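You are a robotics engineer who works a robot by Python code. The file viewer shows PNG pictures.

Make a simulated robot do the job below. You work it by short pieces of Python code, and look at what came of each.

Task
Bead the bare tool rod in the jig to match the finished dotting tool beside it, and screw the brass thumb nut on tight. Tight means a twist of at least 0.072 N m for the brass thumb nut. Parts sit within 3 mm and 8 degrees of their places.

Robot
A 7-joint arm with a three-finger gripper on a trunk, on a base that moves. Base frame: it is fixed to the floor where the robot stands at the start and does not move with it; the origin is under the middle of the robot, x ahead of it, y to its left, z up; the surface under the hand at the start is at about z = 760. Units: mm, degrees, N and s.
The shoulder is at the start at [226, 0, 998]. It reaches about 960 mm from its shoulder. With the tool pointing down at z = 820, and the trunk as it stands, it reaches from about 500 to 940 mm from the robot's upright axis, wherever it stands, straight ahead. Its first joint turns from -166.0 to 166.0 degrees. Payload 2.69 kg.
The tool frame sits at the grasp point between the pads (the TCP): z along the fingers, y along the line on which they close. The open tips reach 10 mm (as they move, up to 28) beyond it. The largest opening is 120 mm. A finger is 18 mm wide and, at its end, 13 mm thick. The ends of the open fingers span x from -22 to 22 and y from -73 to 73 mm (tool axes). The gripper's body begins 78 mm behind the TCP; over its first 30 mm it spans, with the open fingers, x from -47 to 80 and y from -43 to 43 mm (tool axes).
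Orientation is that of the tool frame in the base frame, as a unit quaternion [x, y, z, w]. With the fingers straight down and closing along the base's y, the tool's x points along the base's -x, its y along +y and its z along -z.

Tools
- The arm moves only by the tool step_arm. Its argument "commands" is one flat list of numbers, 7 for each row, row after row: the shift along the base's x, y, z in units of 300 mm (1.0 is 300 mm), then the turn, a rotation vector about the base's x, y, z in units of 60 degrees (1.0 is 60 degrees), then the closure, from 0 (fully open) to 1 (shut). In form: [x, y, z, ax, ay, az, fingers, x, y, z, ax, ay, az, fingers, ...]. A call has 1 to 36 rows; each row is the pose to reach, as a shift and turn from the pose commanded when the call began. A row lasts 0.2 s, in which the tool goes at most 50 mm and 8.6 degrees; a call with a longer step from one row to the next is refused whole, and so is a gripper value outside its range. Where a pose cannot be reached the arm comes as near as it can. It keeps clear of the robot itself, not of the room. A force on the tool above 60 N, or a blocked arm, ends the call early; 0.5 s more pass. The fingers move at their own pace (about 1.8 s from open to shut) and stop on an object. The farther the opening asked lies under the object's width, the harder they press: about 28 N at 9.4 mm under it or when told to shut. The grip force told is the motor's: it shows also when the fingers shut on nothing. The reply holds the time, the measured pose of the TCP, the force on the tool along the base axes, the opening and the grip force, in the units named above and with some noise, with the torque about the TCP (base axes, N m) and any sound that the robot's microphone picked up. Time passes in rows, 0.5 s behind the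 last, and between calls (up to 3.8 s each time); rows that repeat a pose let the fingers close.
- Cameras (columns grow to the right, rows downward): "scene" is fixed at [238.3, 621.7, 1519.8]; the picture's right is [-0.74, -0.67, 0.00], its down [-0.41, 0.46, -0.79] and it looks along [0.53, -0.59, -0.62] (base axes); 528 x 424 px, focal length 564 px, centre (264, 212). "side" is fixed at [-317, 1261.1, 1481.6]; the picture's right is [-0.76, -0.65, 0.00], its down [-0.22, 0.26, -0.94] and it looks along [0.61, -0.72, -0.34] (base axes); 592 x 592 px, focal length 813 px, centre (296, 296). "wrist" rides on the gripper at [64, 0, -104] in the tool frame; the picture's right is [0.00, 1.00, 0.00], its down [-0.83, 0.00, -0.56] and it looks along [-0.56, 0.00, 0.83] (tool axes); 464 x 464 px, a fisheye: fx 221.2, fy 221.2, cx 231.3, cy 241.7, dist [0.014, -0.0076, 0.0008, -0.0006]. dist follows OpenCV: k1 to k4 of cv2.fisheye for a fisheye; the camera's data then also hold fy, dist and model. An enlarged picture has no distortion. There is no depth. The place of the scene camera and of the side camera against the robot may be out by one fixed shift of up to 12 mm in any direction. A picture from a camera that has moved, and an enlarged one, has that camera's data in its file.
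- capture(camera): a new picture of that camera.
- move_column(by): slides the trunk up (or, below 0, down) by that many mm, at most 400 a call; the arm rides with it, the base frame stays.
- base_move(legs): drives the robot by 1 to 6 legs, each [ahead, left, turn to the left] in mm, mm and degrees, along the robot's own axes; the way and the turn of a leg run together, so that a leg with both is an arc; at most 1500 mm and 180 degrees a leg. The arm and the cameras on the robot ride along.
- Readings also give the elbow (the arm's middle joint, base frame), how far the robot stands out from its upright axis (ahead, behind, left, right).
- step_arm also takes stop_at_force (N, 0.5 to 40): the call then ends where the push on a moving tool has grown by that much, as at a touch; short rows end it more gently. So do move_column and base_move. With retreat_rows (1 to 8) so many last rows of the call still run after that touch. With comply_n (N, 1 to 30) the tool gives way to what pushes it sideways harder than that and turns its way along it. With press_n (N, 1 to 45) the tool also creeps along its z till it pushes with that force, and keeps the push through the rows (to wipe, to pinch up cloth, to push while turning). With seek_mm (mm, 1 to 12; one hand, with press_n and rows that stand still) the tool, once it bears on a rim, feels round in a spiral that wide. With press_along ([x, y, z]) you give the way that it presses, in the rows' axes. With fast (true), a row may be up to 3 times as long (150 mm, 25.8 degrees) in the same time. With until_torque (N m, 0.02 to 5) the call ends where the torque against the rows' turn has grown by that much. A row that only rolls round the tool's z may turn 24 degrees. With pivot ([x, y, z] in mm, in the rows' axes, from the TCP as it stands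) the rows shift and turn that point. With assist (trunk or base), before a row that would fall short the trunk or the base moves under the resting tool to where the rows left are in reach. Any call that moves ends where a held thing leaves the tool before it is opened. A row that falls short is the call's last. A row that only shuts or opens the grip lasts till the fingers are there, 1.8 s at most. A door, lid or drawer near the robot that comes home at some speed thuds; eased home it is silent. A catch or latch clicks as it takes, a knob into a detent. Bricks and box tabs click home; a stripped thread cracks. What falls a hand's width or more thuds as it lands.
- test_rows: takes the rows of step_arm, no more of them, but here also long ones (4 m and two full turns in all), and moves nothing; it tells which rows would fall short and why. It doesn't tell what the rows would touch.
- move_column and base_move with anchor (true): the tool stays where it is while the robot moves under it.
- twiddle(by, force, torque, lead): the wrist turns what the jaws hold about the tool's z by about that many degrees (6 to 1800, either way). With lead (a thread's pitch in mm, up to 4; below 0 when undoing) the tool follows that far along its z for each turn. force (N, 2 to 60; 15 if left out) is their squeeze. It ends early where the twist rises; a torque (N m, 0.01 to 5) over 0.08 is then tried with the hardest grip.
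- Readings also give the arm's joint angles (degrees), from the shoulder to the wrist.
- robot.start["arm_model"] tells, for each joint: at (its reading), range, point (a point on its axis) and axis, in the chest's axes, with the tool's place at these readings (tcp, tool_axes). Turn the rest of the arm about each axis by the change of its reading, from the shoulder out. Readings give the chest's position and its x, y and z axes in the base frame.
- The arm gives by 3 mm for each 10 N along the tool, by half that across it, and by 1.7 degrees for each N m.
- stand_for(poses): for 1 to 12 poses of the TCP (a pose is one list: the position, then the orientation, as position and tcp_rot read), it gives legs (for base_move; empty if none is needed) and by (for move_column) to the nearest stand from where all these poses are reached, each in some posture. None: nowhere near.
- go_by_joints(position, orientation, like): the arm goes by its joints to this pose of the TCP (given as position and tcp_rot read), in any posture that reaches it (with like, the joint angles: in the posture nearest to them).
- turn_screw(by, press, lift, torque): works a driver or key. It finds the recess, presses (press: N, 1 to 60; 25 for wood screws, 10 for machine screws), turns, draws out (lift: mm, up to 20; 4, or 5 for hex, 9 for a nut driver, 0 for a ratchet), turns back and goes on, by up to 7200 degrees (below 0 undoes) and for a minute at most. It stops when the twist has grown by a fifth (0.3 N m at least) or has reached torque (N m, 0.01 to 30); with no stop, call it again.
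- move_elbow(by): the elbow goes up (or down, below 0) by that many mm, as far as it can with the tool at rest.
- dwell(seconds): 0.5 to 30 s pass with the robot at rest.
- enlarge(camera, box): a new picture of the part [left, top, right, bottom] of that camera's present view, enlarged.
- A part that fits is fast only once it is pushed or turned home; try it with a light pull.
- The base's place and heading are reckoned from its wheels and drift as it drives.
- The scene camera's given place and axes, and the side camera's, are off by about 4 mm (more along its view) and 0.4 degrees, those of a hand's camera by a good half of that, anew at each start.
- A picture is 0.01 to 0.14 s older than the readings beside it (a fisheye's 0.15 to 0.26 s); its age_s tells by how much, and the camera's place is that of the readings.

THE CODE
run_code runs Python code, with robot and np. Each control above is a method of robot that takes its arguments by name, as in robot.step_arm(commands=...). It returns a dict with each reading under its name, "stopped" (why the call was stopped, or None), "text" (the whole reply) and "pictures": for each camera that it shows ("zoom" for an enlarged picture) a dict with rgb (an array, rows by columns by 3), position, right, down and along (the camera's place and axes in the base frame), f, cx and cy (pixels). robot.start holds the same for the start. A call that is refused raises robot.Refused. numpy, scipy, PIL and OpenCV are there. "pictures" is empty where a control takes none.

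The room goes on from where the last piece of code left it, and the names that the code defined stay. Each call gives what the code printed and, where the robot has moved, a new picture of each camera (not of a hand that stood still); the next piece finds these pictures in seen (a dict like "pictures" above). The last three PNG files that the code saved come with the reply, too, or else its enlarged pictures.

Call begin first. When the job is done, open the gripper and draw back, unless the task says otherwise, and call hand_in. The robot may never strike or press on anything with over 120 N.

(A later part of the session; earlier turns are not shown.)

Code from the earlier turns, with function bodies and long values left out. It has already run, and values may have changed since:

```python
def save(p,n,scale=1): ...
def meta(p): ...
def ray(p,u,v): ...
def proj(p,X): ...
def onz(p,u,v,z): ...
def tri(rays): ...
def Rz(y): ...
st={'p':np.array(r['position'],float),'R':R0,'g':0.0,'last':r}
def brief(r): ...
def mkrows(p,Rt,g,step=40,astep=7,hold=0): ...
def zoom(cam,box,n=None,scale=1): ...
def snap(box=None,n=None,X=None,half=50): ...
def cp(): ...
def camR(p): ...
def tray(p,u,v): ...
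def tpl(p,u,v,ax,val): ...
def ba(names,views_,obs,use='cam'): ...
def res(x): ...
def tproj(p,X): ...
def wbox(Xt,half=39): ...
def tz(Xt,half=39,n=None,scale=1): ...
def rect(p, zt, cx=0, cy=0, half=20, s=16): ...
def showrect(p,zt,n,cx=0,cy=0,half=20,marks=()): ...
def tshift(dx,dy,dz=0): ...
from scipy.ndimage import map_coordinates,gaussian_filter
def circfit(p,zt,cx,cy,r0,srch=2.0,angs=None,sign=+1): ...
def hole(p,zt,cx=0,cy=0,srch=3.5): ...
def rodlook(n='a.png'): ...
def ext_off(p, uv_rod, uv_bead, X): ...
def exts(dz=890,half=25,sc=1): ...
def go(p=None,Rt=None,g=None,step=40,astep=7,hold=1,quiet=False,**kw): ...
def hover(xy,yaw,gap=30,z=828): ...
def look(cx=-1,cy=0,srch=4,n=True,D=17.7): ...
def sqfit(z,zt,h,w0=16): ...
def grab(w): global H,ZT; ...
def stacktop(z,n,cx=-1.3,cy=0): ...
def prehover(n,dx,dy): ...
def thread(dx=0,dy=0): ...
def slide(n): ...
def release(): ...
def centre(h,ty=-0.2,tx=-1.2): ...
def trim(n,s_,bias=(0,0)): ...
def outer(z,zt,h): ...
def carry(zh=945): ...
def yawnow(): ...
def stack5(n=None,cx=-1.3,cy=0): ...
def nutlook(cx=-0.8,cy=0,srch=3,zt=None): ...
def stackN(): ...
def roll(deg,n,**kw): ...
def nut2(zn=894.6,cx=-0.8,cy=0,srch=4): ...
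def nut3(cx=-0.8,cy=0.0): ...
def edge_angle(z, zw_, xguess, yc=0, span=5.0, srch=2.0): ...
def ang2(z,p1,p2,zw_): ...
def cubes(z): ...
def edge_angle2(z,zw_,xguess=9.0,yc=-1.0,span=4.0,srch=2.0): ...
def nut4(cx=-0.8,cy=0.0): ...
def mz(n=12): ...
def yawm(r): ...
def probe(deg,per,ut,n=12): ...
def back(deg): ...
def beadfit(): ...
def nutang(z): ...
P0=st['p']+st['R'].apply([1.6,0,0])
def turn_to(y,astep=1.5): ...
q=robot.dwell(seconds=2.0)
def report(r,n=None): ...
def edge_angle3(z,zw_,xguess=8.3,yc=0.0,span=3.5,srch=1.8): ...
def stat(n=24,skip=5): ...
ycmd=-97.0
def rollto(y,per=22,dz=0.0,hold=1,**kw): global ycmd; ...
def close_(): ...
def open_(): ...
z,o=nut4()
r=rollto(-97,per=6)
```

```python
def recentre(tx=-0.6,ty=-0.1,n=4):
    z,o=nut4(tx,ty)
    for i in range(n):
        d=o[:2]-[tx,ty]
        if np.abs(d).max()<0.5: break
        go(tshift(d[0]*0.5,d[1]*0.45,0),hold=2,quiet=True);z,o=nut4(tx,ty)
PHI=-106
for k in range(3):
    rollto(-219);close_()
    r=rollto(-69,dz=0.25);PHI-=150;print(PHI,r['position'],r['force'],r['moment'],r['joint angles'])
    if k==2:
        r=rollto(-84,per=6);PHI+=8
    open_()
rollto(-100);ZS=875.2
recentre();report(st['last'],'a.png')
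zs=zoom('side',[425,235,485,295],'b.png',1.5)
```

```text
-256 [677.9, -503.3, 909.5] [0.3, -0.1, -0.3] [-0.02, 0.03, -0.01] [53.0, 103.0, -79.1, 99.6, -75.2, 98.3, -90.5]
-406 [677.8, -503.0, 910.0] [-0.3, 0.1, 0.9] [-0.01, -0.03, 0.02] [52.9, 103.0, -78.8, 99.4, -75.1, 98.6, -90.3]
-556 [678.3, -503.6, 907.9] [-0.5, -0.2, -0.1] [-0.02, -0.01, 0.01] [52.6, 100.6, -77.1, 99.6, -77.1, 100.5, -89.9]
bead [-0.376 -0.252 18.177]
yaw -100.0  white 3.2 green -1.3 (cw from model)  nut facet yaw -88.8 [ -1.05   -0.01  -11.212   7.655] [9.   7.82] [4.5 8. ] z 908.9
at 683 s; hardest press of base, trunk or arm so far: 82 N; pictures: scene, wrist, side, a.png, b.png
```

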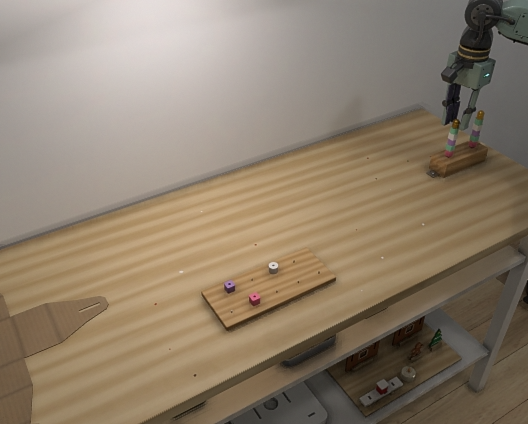

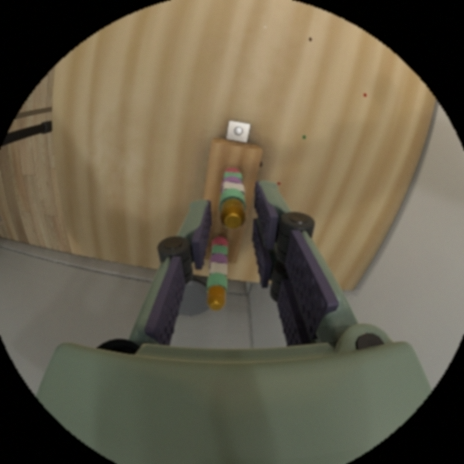

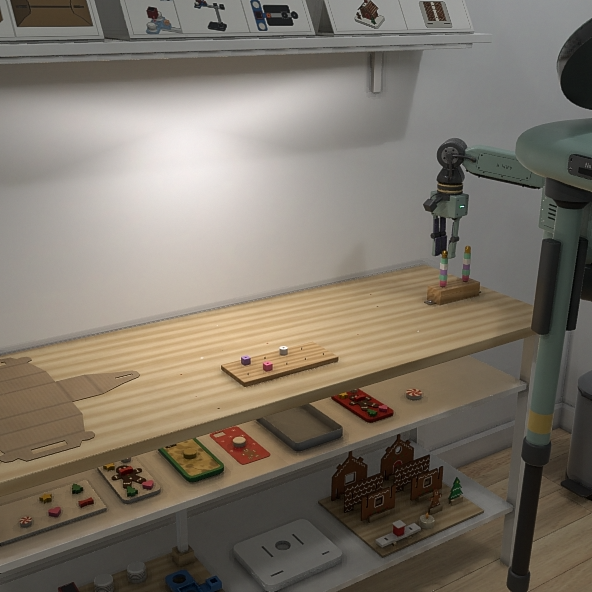

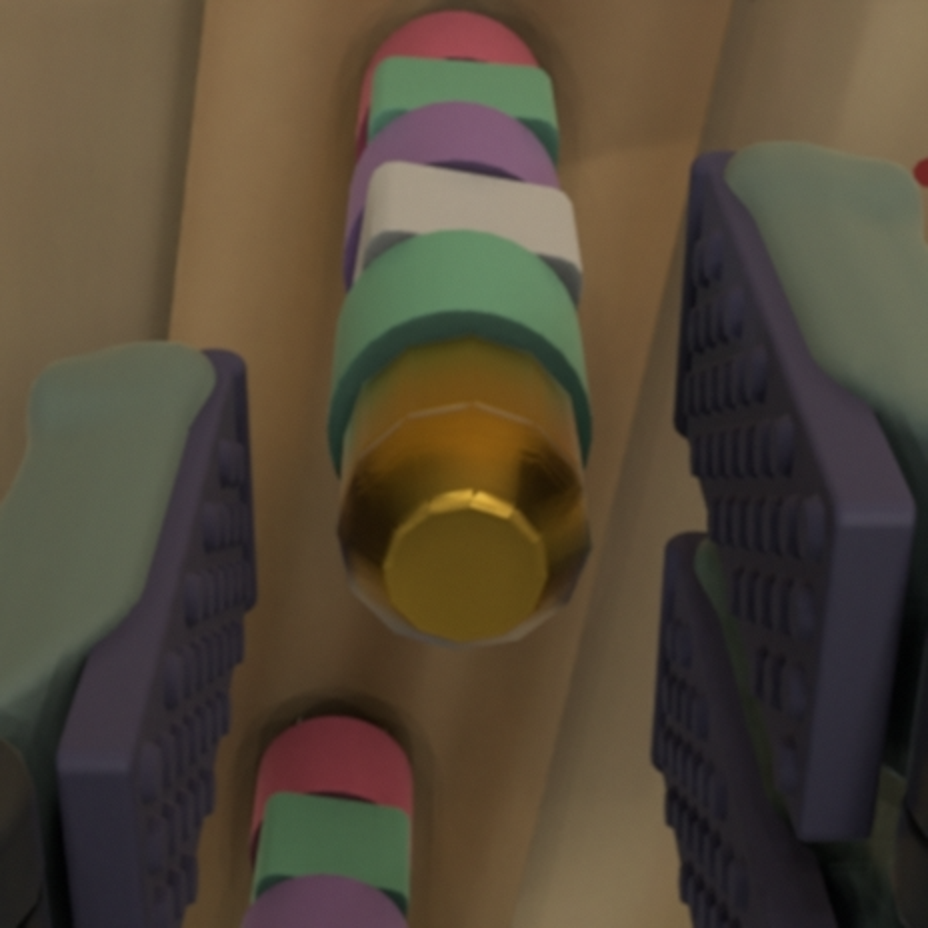

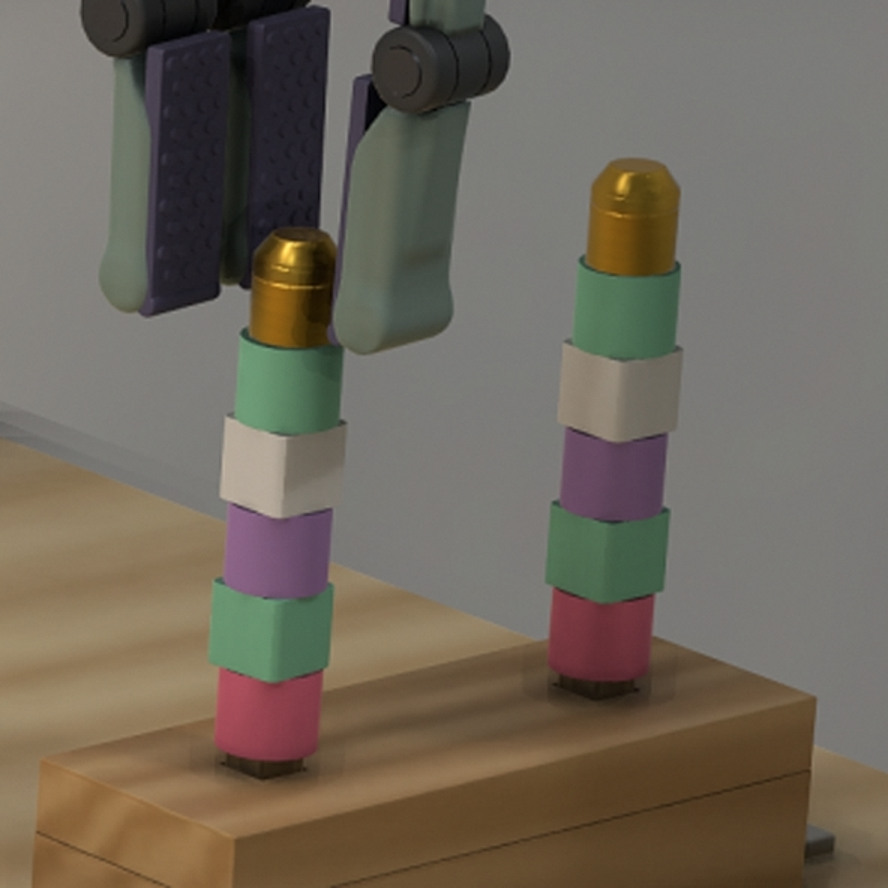

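```python
def report(r=None,n=None):
    r=robot.dwell(seconds=1.0);st['last']=r
    z=tz([0,0,26],half=45,n=n,scale=2);y=yawm(r);w=edge_angle3(z,844.6);g=edge_angle3(z,814.7);na=nutang(z)
    W=(w[0]-y-105.8+45)%90-45;G=(g[0]-y-105.8+45)%90-45
    print('yaw %.1f  white %.1f green %.1f (cw from model)  nut facet yaw %.1f'%(y,W,G,y-na[2]),na,w,g,'z',r['position'][2])
    return W,G
W,G=report(n='a.png')
go(None,-105.8,hold=3);ycmd=-105.8
W,G=report(n='b.png')
zm=tz([-79,0,75],half=39,n='c.png',scale=2);print('model',edge_angle3(zm,815.3,xguess=-72.5,yc=0,span=5,srch=3))
```

```text
yaw -99.8  white 0.0 green -5.5 (cw from model)  nut facet yaw -85.3 [ -1.061  -0.066 -14.487   7.65 ] [6.   7.82] [0.5 8. ] z 908.9
t=685.3 p=[677.5, -503.3, 908.9] yaw,ry,rx=[-105.848    0.      -0.   ] F=[-0.2, -0.8, -0.3] M=[-0.02, 0.03, -0.01] gap=26.8 gf=0.0 stop=None mean [0.09, 0.07, -0.02] cmd [ 676.104 -503.05   908.5  ]
yaw -105.7  white 0.9 green -6.1 (cw from model)  nut facet yaw -115.2 [-1.285 -0.039  9.468  7.653] [1.   7.58] [-6.    7.88] z 908.9
model [  0.5  -73.64]
at 686 s; hardest press of base, trunk or arm so far: 82 N; pictures: scene, wrist, side, a.png, b.png, c.png
```

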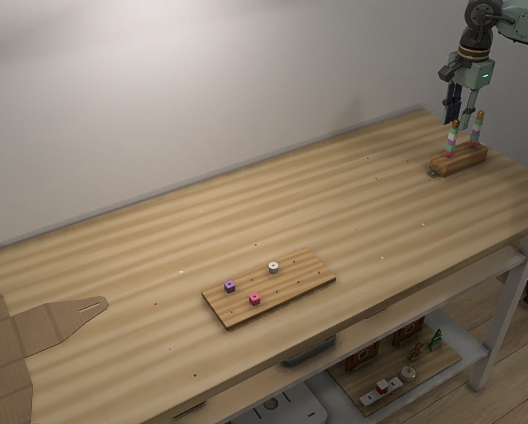

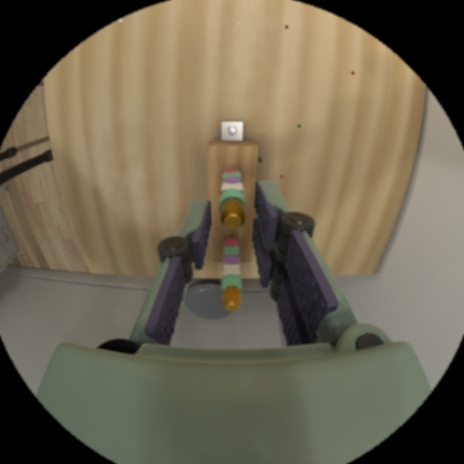

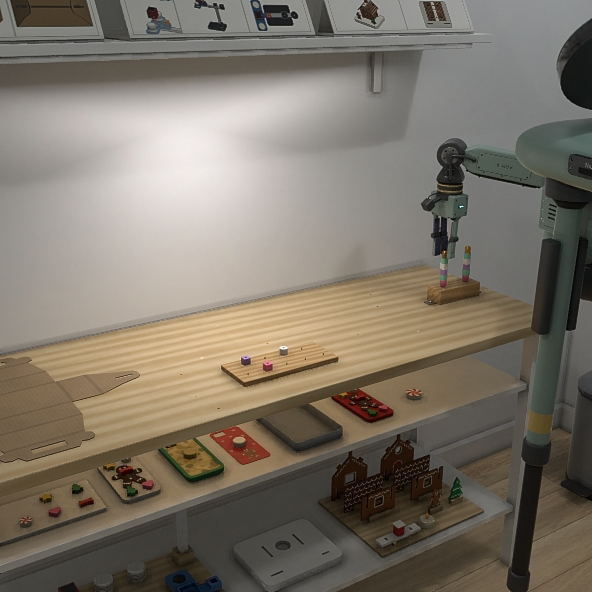

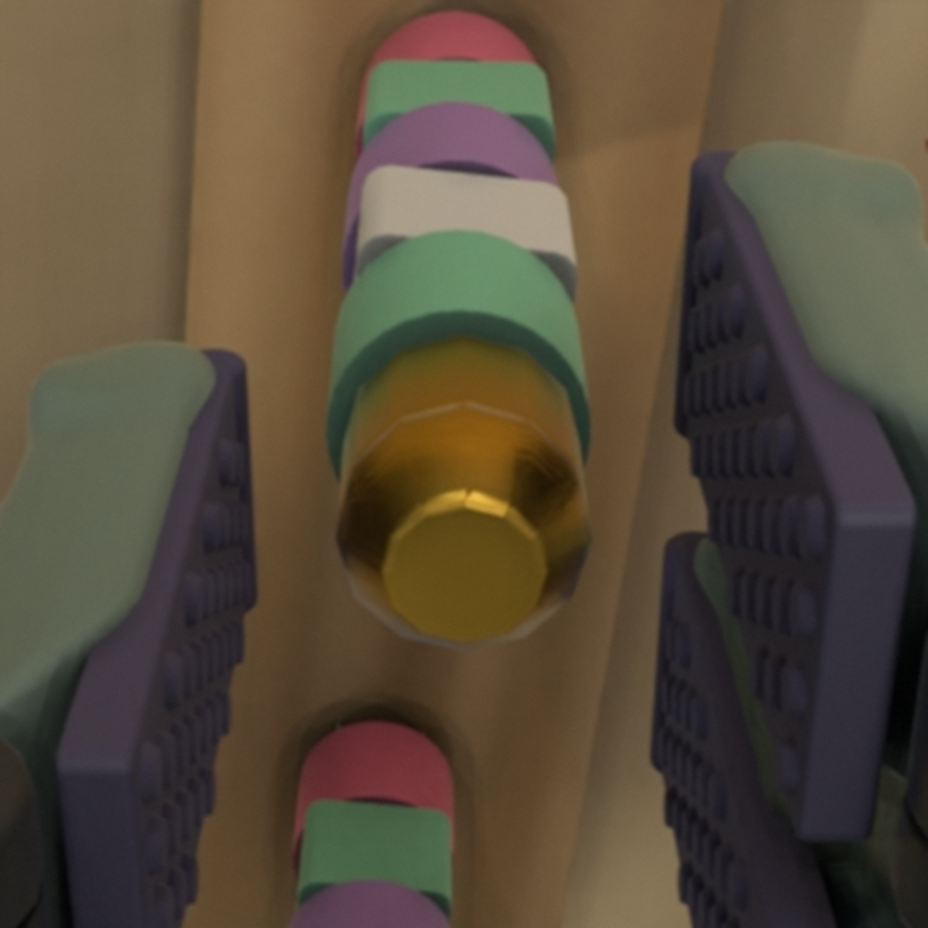

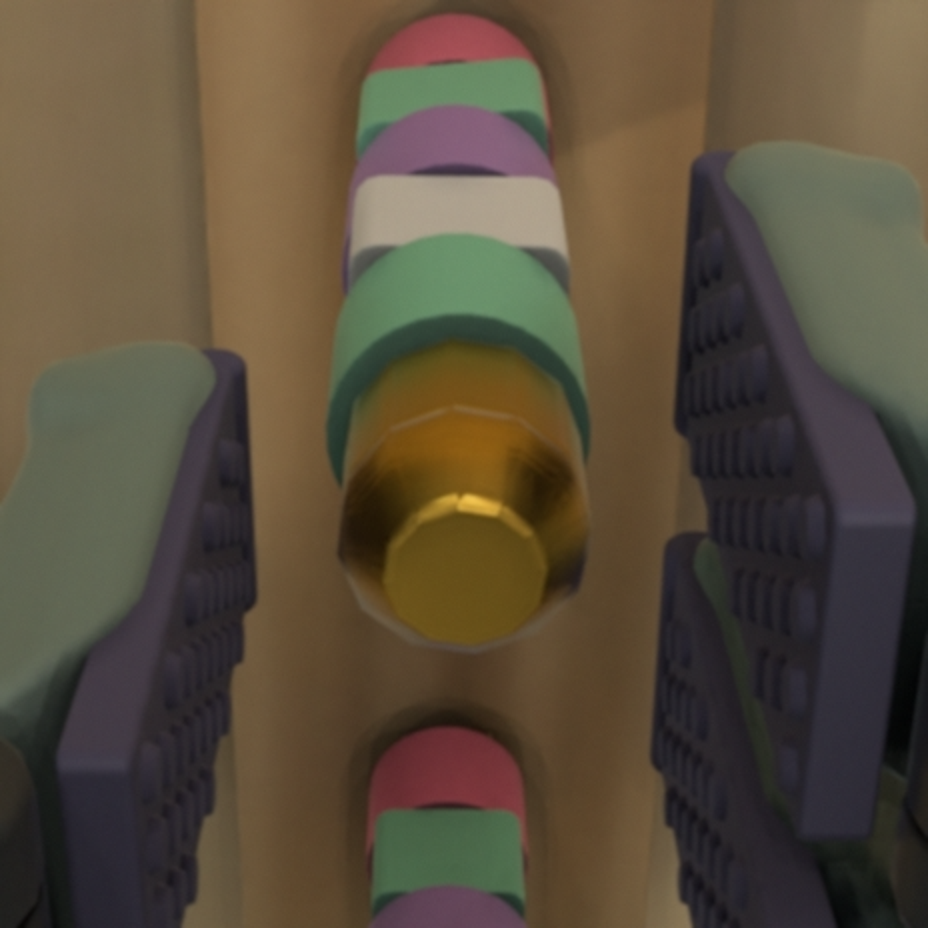

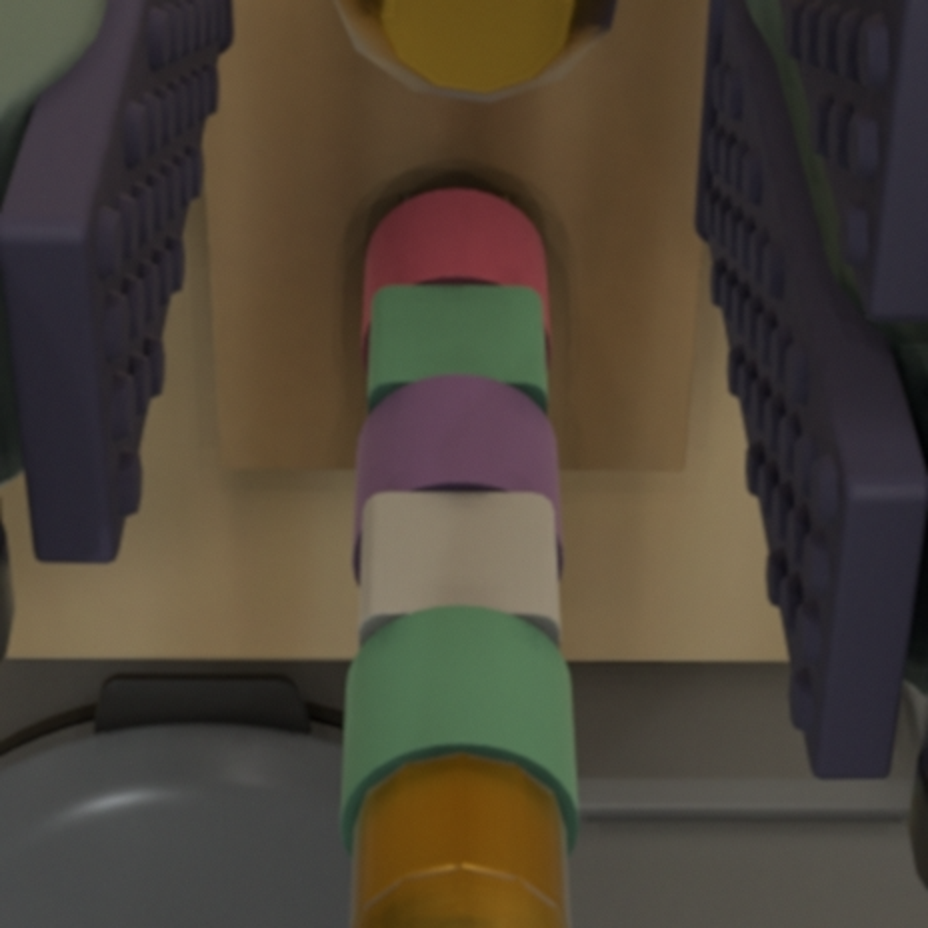

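```python
r=go(tshift(-0.9,0,0),-86.3,g=1-30/120,hold=3);ycmd=-86.3
recentre(0.3,-0.3)
r=go(tshift(0,0,877.5-st['p'][2]),step=5,hold=3,stop_at_force=3);assert not r['stopped']
def rep2(n=None):
    r=robot.dwell(seconds=0.8);st['last']=r
    z=tz([0,0,18],half=45,n=n,scale=2);y=yawm(r);w=edge_angle2(z,844.8);g=edge_angle2(z,814.8);na=nutang(z)
    print('yaw %.1f  white %.1f green %.1f  nut facet yaw %.1f'%(y,w[0]-y-105.8,g[0]-y-105.8,y-na[2]),na,w,g,r['position'],r['mean force'])
    return w[0]-y-105.8,g[0]-y-105.8,na
W,G,na=rep2('a.png')
zs=zoom('side',[425,235,485,295],'b.png',1.5)
```

```text
t=687.6 p=[677.2, -503.9, 908.9] yaw,ry,rx=[-86.352  -0.246  -0.073] F=[-0.2, -0.4, -0.3] M=[0.01, -0.01, 0.02] gap=30.0 gf=0.0 stop=None mean [-0.07, 0.59, -0.09] cmd [ 675.859 -503.916  908.5  ]
bead [-0.188  0.344 18.047]
bead [ 1.314 -0.322 18.054]
bead [-0.223  0.257 18.009]
bead [ 0.125 -1.09  18.063]
bead [ 0.125 -0.952 18.177]
t=692.6 p=[676.7, -503.2, 878.3] yaw,ry,rx=[-86.436  -0.245  -0.073] F=[0.9, -0.3, -0.4] M=[-0.03, 0.01, -0.02] gap=30.0 gf=0.0 stop=None mean [0.19, -0.19, 0.17] cmd [ 676.039 -503.991  877.5  ]
yaw -86.4  white -1.9 green -6.1  nut facet yaw -84.9 [-1.622  0.426 -1.563  7.754] [17.5   8.35] [13.25  8.15] [676.7, -503.3, 878.4] [0.16, -0.05, 0.15]
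at 693 s; hardest press of base, trunk or arm so far: 82 N; pictures: scene, wrist, side, a.png, b.png
```

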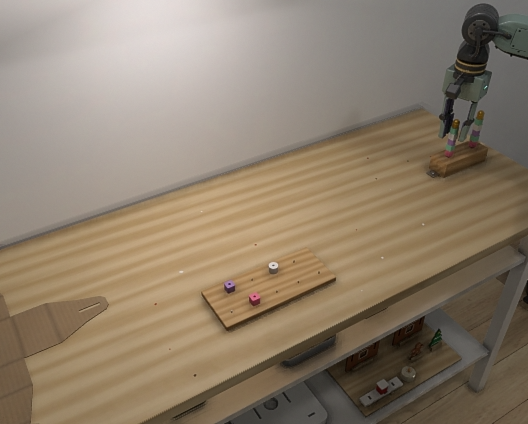

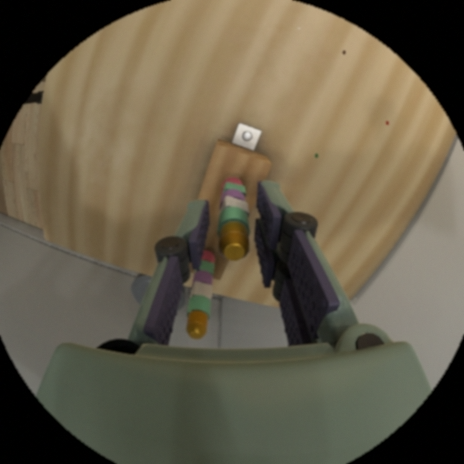

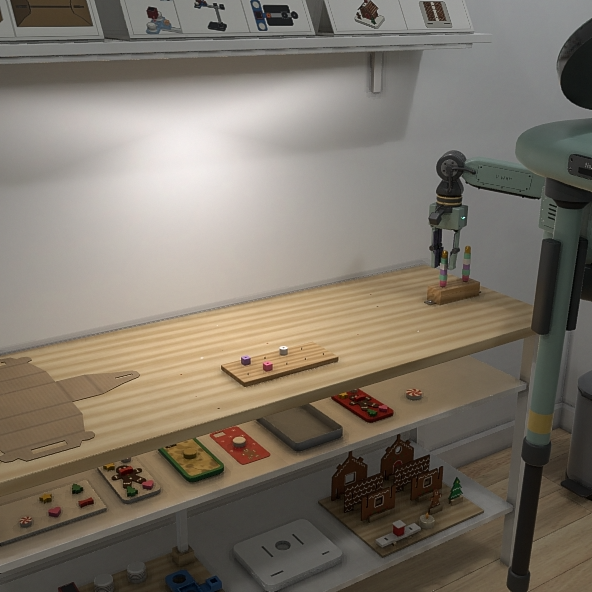

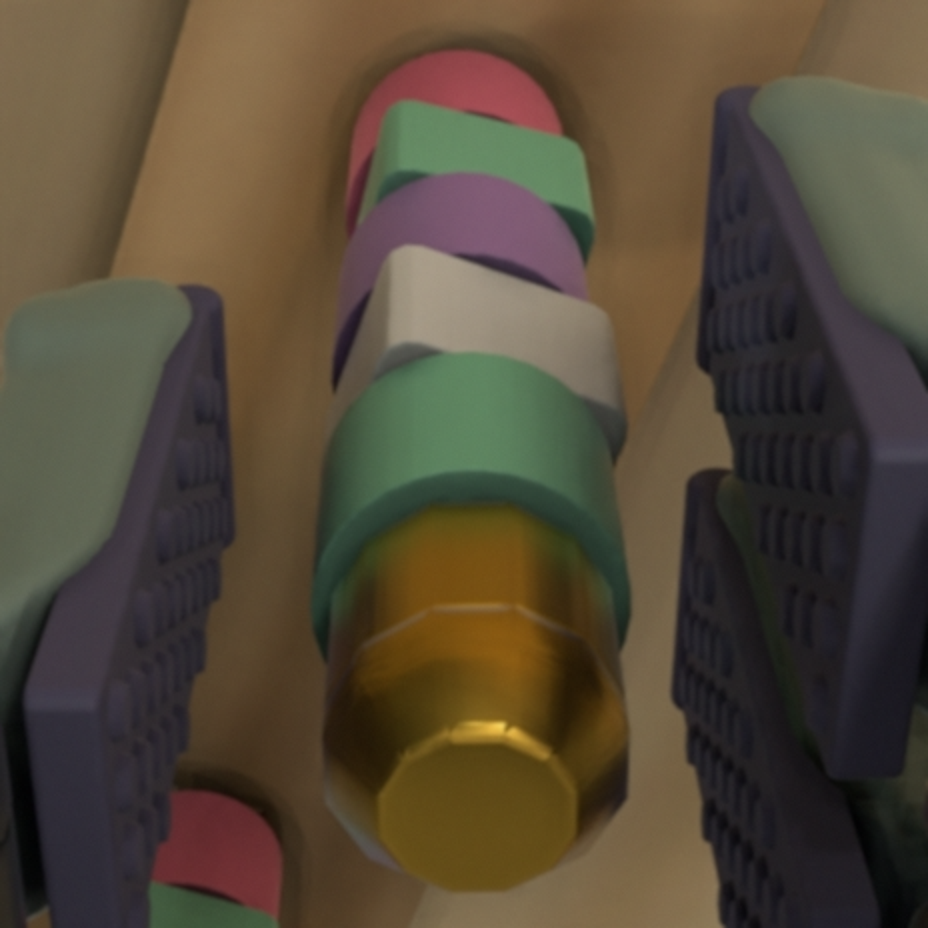

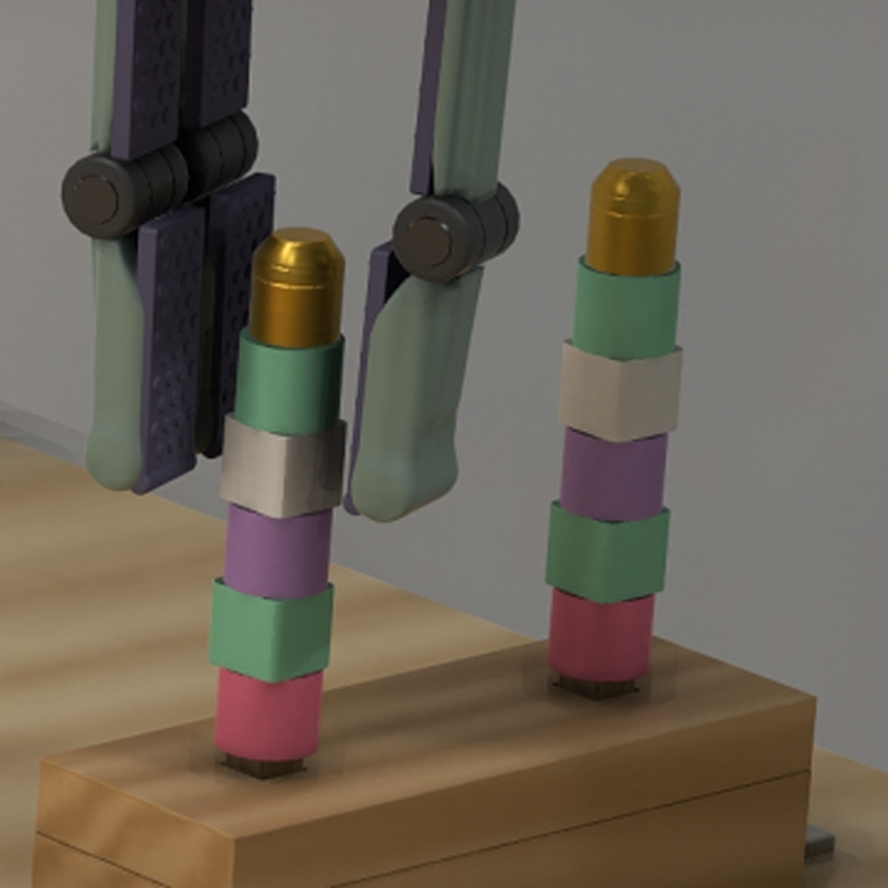

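```python
r=go(tshift(-0.5,0.4,0),-85,hold=2,quiet=True)
W,G,na=rep2()
go(g=1-23/120,hold=1,quiet=True)
r=go(g=1-16.5/120,hold=3)
assert np.linalg.norm(r['mean force'])<5 and r['finger_gap']>18.8
P0=st['p']+st['R'].apply([1.2,0,0]);y=-85.0
def turn_to(y,astep=7):
    return go(P0-Rz(y).apply([1.2,0,0]),y,astep=astep,hold=1,quiet=True)
W,G,na=rep2()
for k in range(5):
    need=(W-G)+11.0
    if need<1.5 or y>-58: break
    y+=min(need,8);turn_to(y);W,G,na=rep2('a.png')
zs=zoom('side',[425,235,485,295],'b.png',1.5)
```

```text
yaw -85.1  white -1.2 green -5.2  nut facet yaw -85.0 [-0.68  -0.212 -0.025  7.586] [19.5  9. ] [15.5   8.85] [678.5, -504.8, 878.1] [-0.17, -0.25, 0.43]
t=696.9 p=[678.5, -504.8, 878.0] yaw,ry,rx=[-85.056  -0.239   0.091] F=[0.2, 0.4, 0.3] M=[0.02, 0.0, -0.01] gap=20.9 gf=10.4 stop=None mean [-0.22, 0.01, 0.08] cmd [ 676.471 -504.464  877.5  ]
yaw -85.1  white -1.2 green -5.7  nut facet yaw -84.7 [-0.798 -0.202 -0.349  7.682] [19.5   8.95] [15.   8.8] [678.5, -504.8, 878.1] [-0.13, -0.06, 0.06]
yaw -76.8  white -9.0 green -6.0  nut facet yaw -85.1 [-0.657 -0.     8.325  7.685] [20.  9.] [23.   9.6] [678.4, -504.9, 878.0] [-0.05, 0.01, -0.27]
yaw -69.1  white -17.2 green -6.7  nut facet yaw -55.2 [ -0.633   0.269 -13.828   7.71 ] [19.5   8.95] [30.  10.6] [678.3, -505.1, 878.0] [0.05, -0.28, -0.07]
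at 701 s; hardest press of base, trunk or arm so far: 82 N; pictures: scene, wrist, side, a.png, b.png
```

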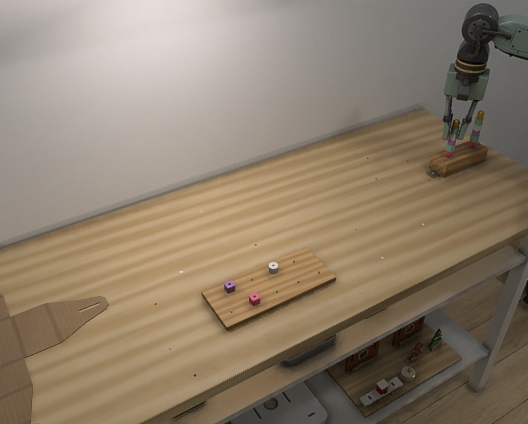

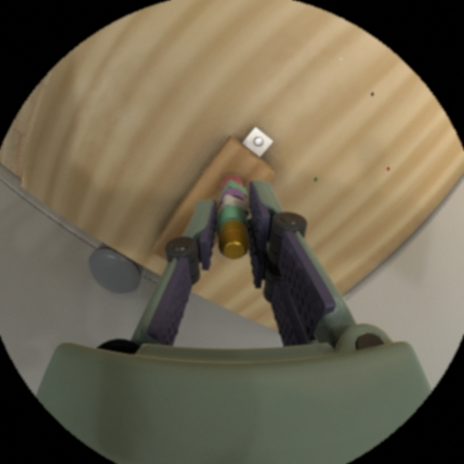

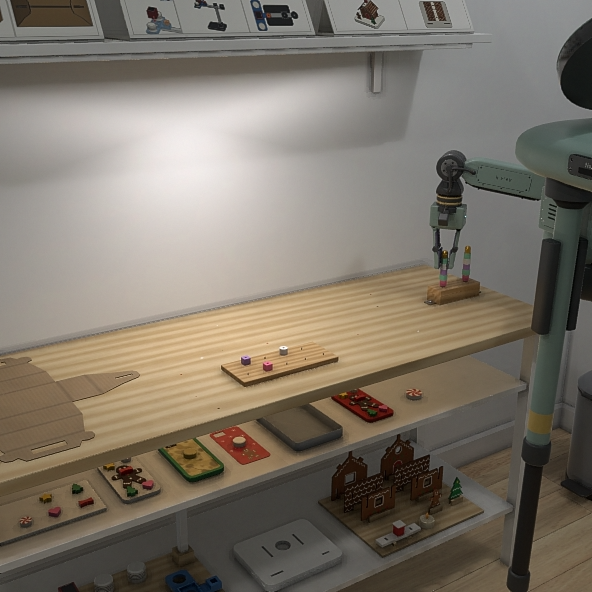

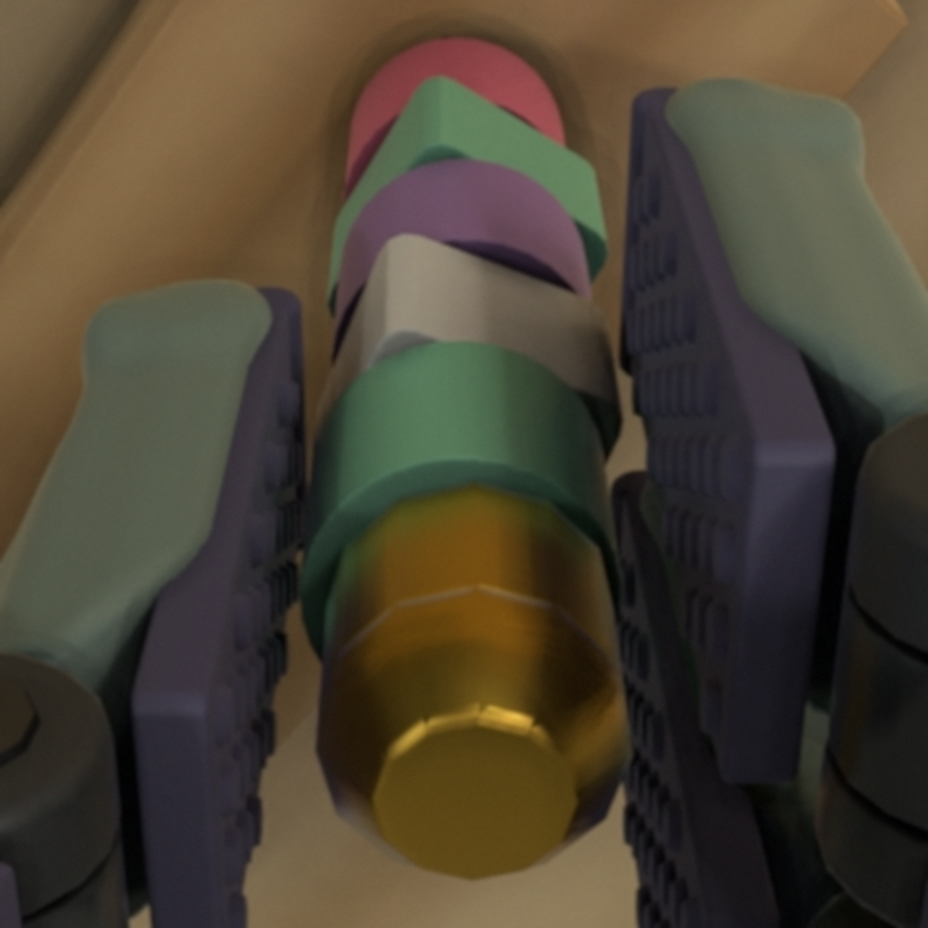

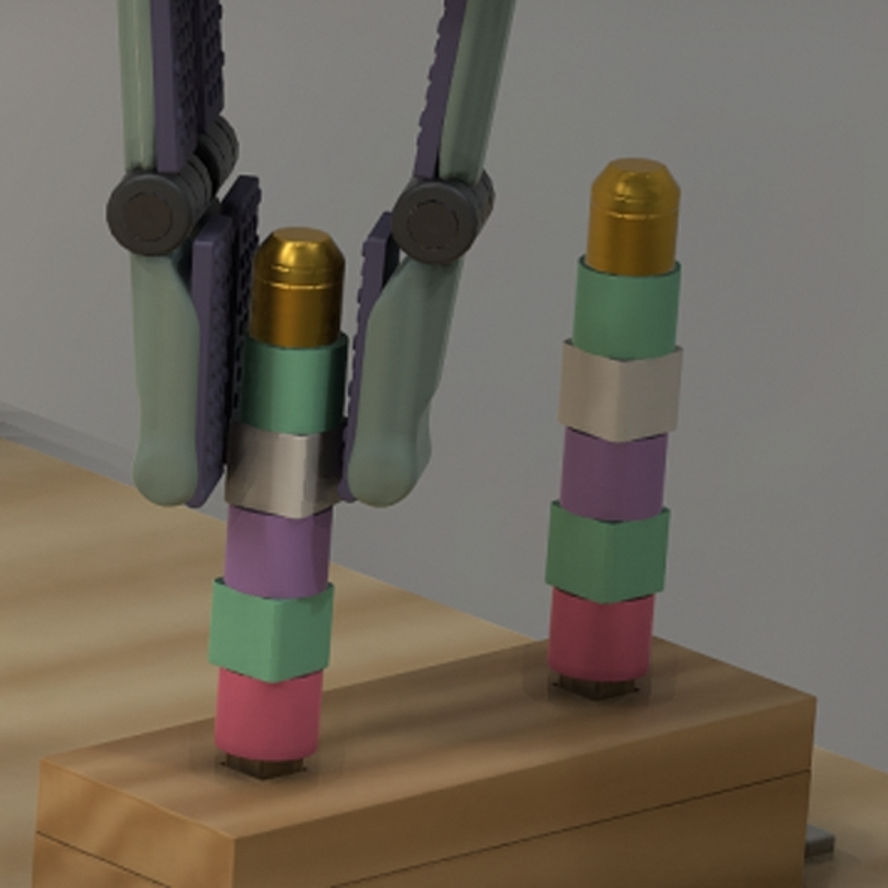

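```python
go(g=1-30/120,hold=2,quiet=True)
r=go([675.9,-503.4,908.4],-85,step=6,hold=3,stop_at_force=4);assert not r['stopped'];ycmd=-85.0
recentre()
for k in range(3):
    close_()
    r=rollto(-235,dz=-0.29,until_torque=0.13);PHI+=-85-ycmd;print(PHI,r['position'],r['force'],r['moment'],r['joint angles'])
    open_();rollto(-85,hold=2)
    if r['stopped']: break
ZS=874.5
recentre();W,G=report(n='a.png')
zs=zoom('side',[425,235,485,295],'b.png',1.5)
```

```text
t=703.7 p=[676.1, -505.0, 909.4] yaw,ry,rx=[-84.894   0.07   -0.246] F=[-0.1, -0.3, 0.5] M=[0.01, 0.05, 0.01] gap=30.3 gf=0.1 stop=None mean [-0.07, -0.15, 0.01] cmd [ 675.9 -503.4  908.4]
bead [ 0.019 -0.163 17.973]
bead [-0.142 -0.194 18.041]
-398 [676.6, -503.1, 907.5] [0.2, 0.7, 1.3] [0.01, -0.07, 0.02] [54.2, 110.8, -85.3, 99.6, -68.6, 90.7, 73.0]
-248 [675.5, -502.5, 908.7] [0.9, 0.2, 1.2] [0.02, -0.04, 0.03] [54.3, 110.5, -85.2, 99.9, -69.0, 90.6, 73.4]
-98 [677.1, -502.4, 907.7] [0.8, 0.6, 0.2] [0.03, -0.16, 0.05] [54.5, 110.2, -85.0, 100.1, -69.3, 90.7, 73.4]
bead [-0.51   0.514 18.14 ]
bead [-0.269  0.549 18.052]
bead [-0.106 -0.991 18.195]
bead [-1.041 -0.258 18.08 ]
yaw -84.9  white -13.4 green -4.4 (cw from model)  nut facet yaw -82.7 [-1.025  0.212 -2.227  7.567] [7.5  7.52] [16.5   8.24] z 907.5
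at 729 s; hardest press of base, trunk or arm so far: 82 N; pictures: scene, wrist, side, a.png, b.png
```

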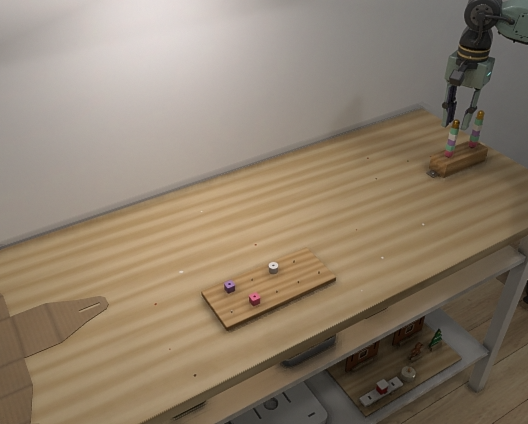

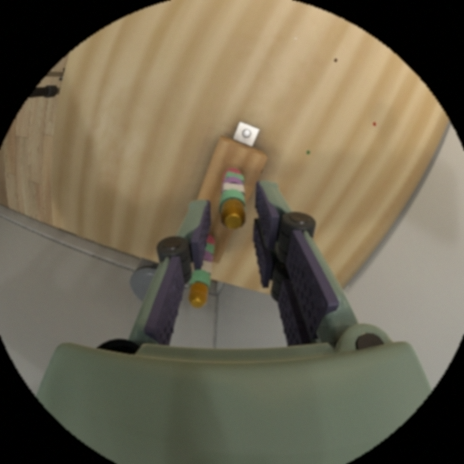

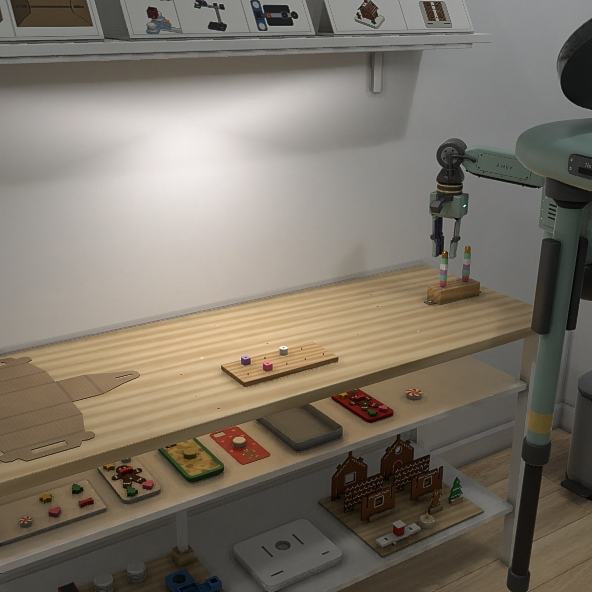

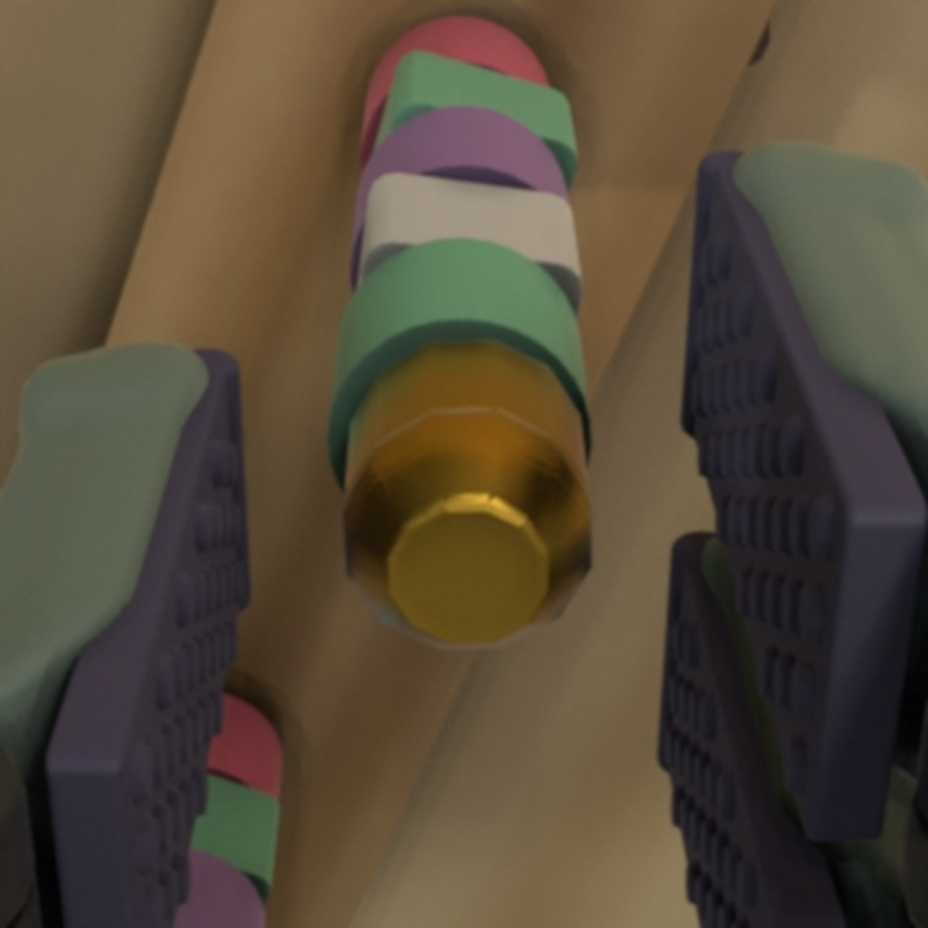

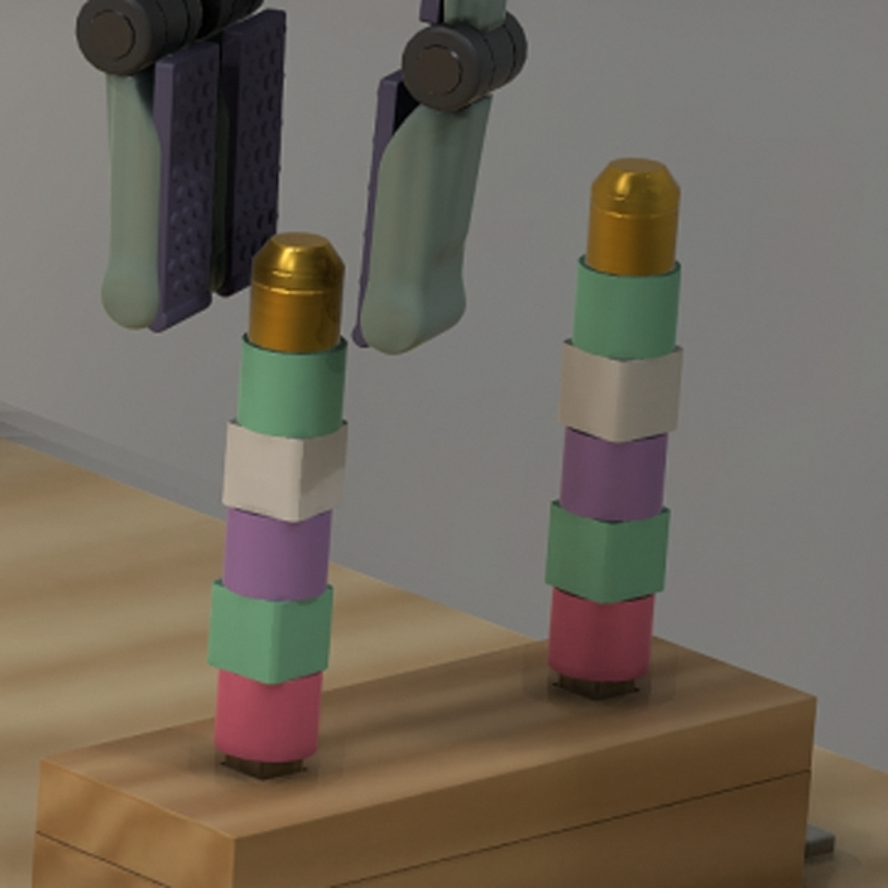

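```python
go(None,-83,hold=1,quiet=True);ycmd=-83.0
close_()
def tighten(deg,per,ut):
    global PHI
    y0=ycmd;r=rollto(ycmd-deg,per=per,dz=-deg*0.7/360,hold=0,until_torque=ut);PHI+=y0-ycmd
    ms=[r['moment'][2]]+[robot.dwell(seconds=0.5)['moment'][2] for i in range(6)]
    print('phi %.0f'%PHI,'stop',bool(r['stopped']),'Mz after',ms,'F',r['force'],'z',r['position'][2]);return r
r=tighten(90,18,0.16)
W,G=report(n='a.png')
```

```text
phi -8 stop False Mz after [0.1, 0.03, 0.05, 0.08, 0.01, 0.01, 0.05] F [0.8, 0.8, 0.2] z 907.8
yaw -172.7  white -6.6 green -4.1 (cw from model)  nut facet yaw -167.9 [-0.952  0.52  -4.753  7.245] [16.5   7.28] [19.    8.06] z 907.8
at 738 s; hardest press of base, trunk or arm so far: 82 N; pictures: scene, wrist, side, a.png
```

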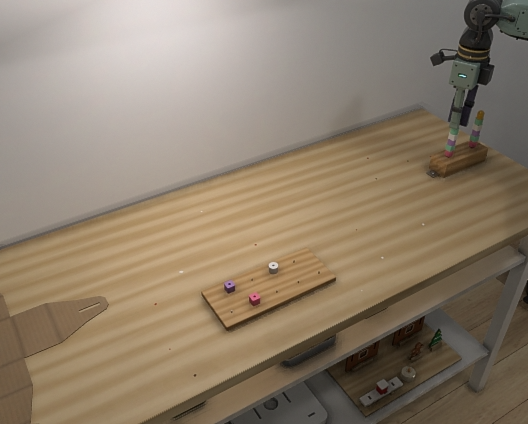

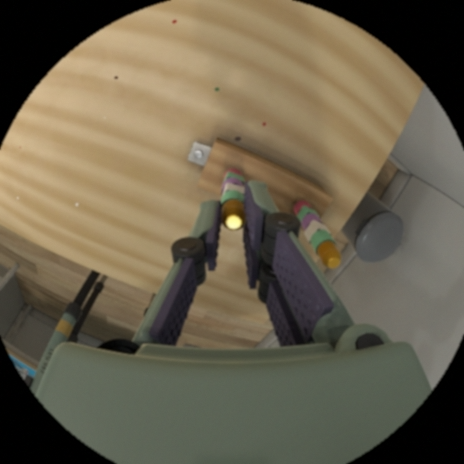

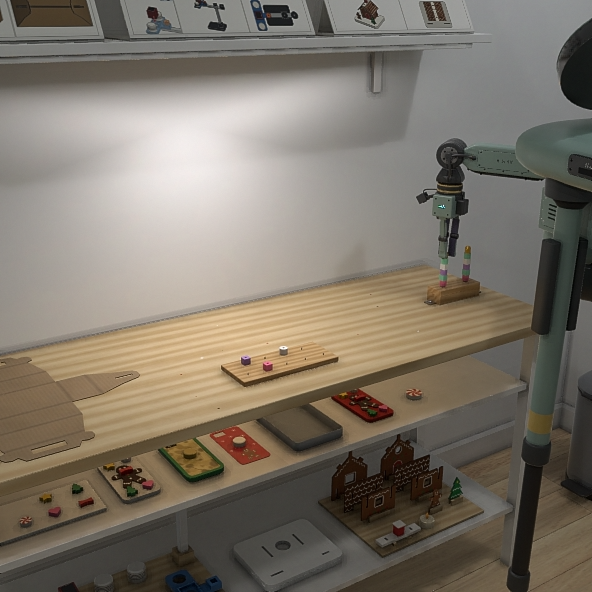

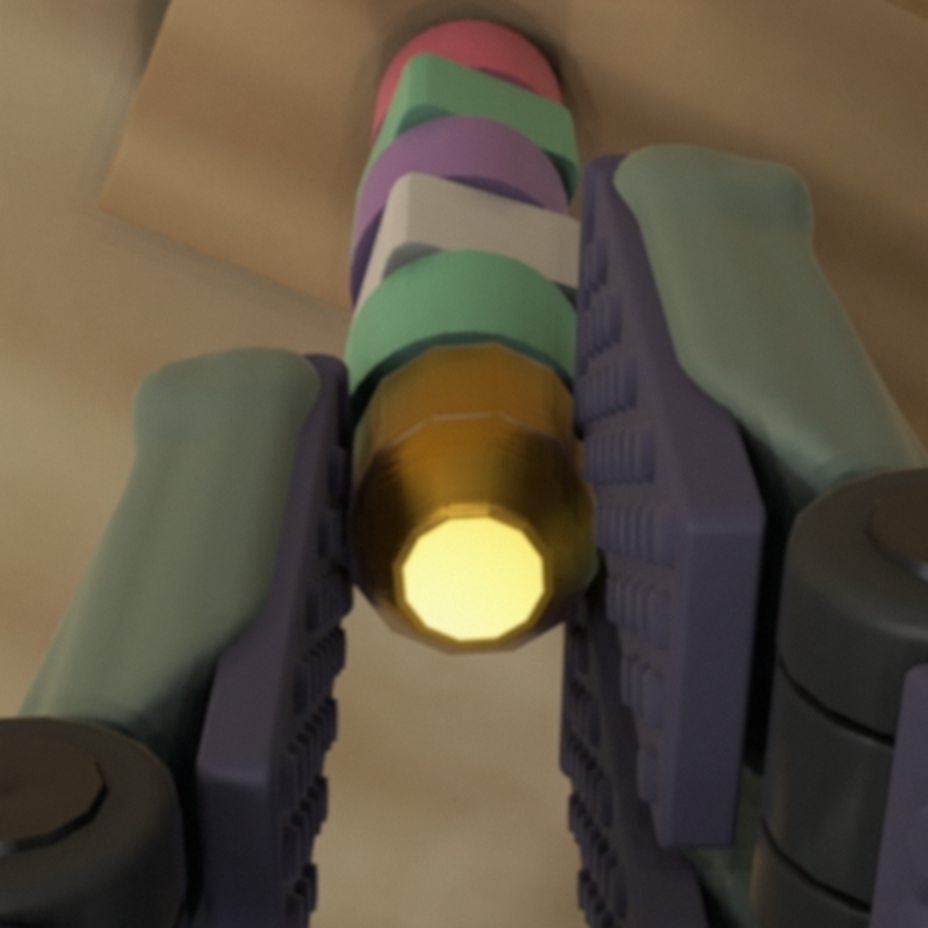

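```python
go(g=1.0,hold=3)
for k in range(3):
    rollto(ycmd+2,hold=2);PHI-=2;print('zero',stat(8,1))
    r=tighten(24,12,0.14)
    W,G=report(n='a.png')
    if r['stopped']: break
```

```text
t=739.0 p=[677.5, -501.1, 907.8] yaw,ry,rx=[-172.89     0.028    0.458] F=[0.2, 0.3, -0.7] M=[0.03, -0.04, 0.04] gap=15.2 gf=20.8 stop=None mean [0.39, 0.24, 0.22] cmd [ 675.971 -502.624  907.355]
zero (0.0163, 0.0077, [0.02])
phi 14 stop False Mz after [0.11, 0.07, 0.07, 0.06, 0.06, 0.02, 0.04] F [0.3, -0.6, 2.9] z 907.7
yaw 165.4  white -2.7 green -0.7 (cw from model)  nut facet yaw 179.5 [ -1.504   0.546 -14.1     7.739] [-1.5   6.74] [0.5  7.28] z 907.7
zero (0.0125, 0.0052, [-0.03])
stopped in row 2: the torque grew by the amount asked; the commanded pose is now the measured one
phi 32 stop True Mz after [0.06, 0.02, 0.01, 0.02, 0.04, 0.02, 0.02] F [0.5, 0.5, -0.2] z 907.7
yaw 146.6  white -1.9 green -0.4 (cw from model)  nut facet yaw 161.4 [ -1.407   0.511 -14.762   7.708] [-19.5   7.1] [-18.     7.58] z 907.6
at 760 s; hardest press of base, trunk or arm so far: 82 N; pictures: scene, wrist, side, a.png
```

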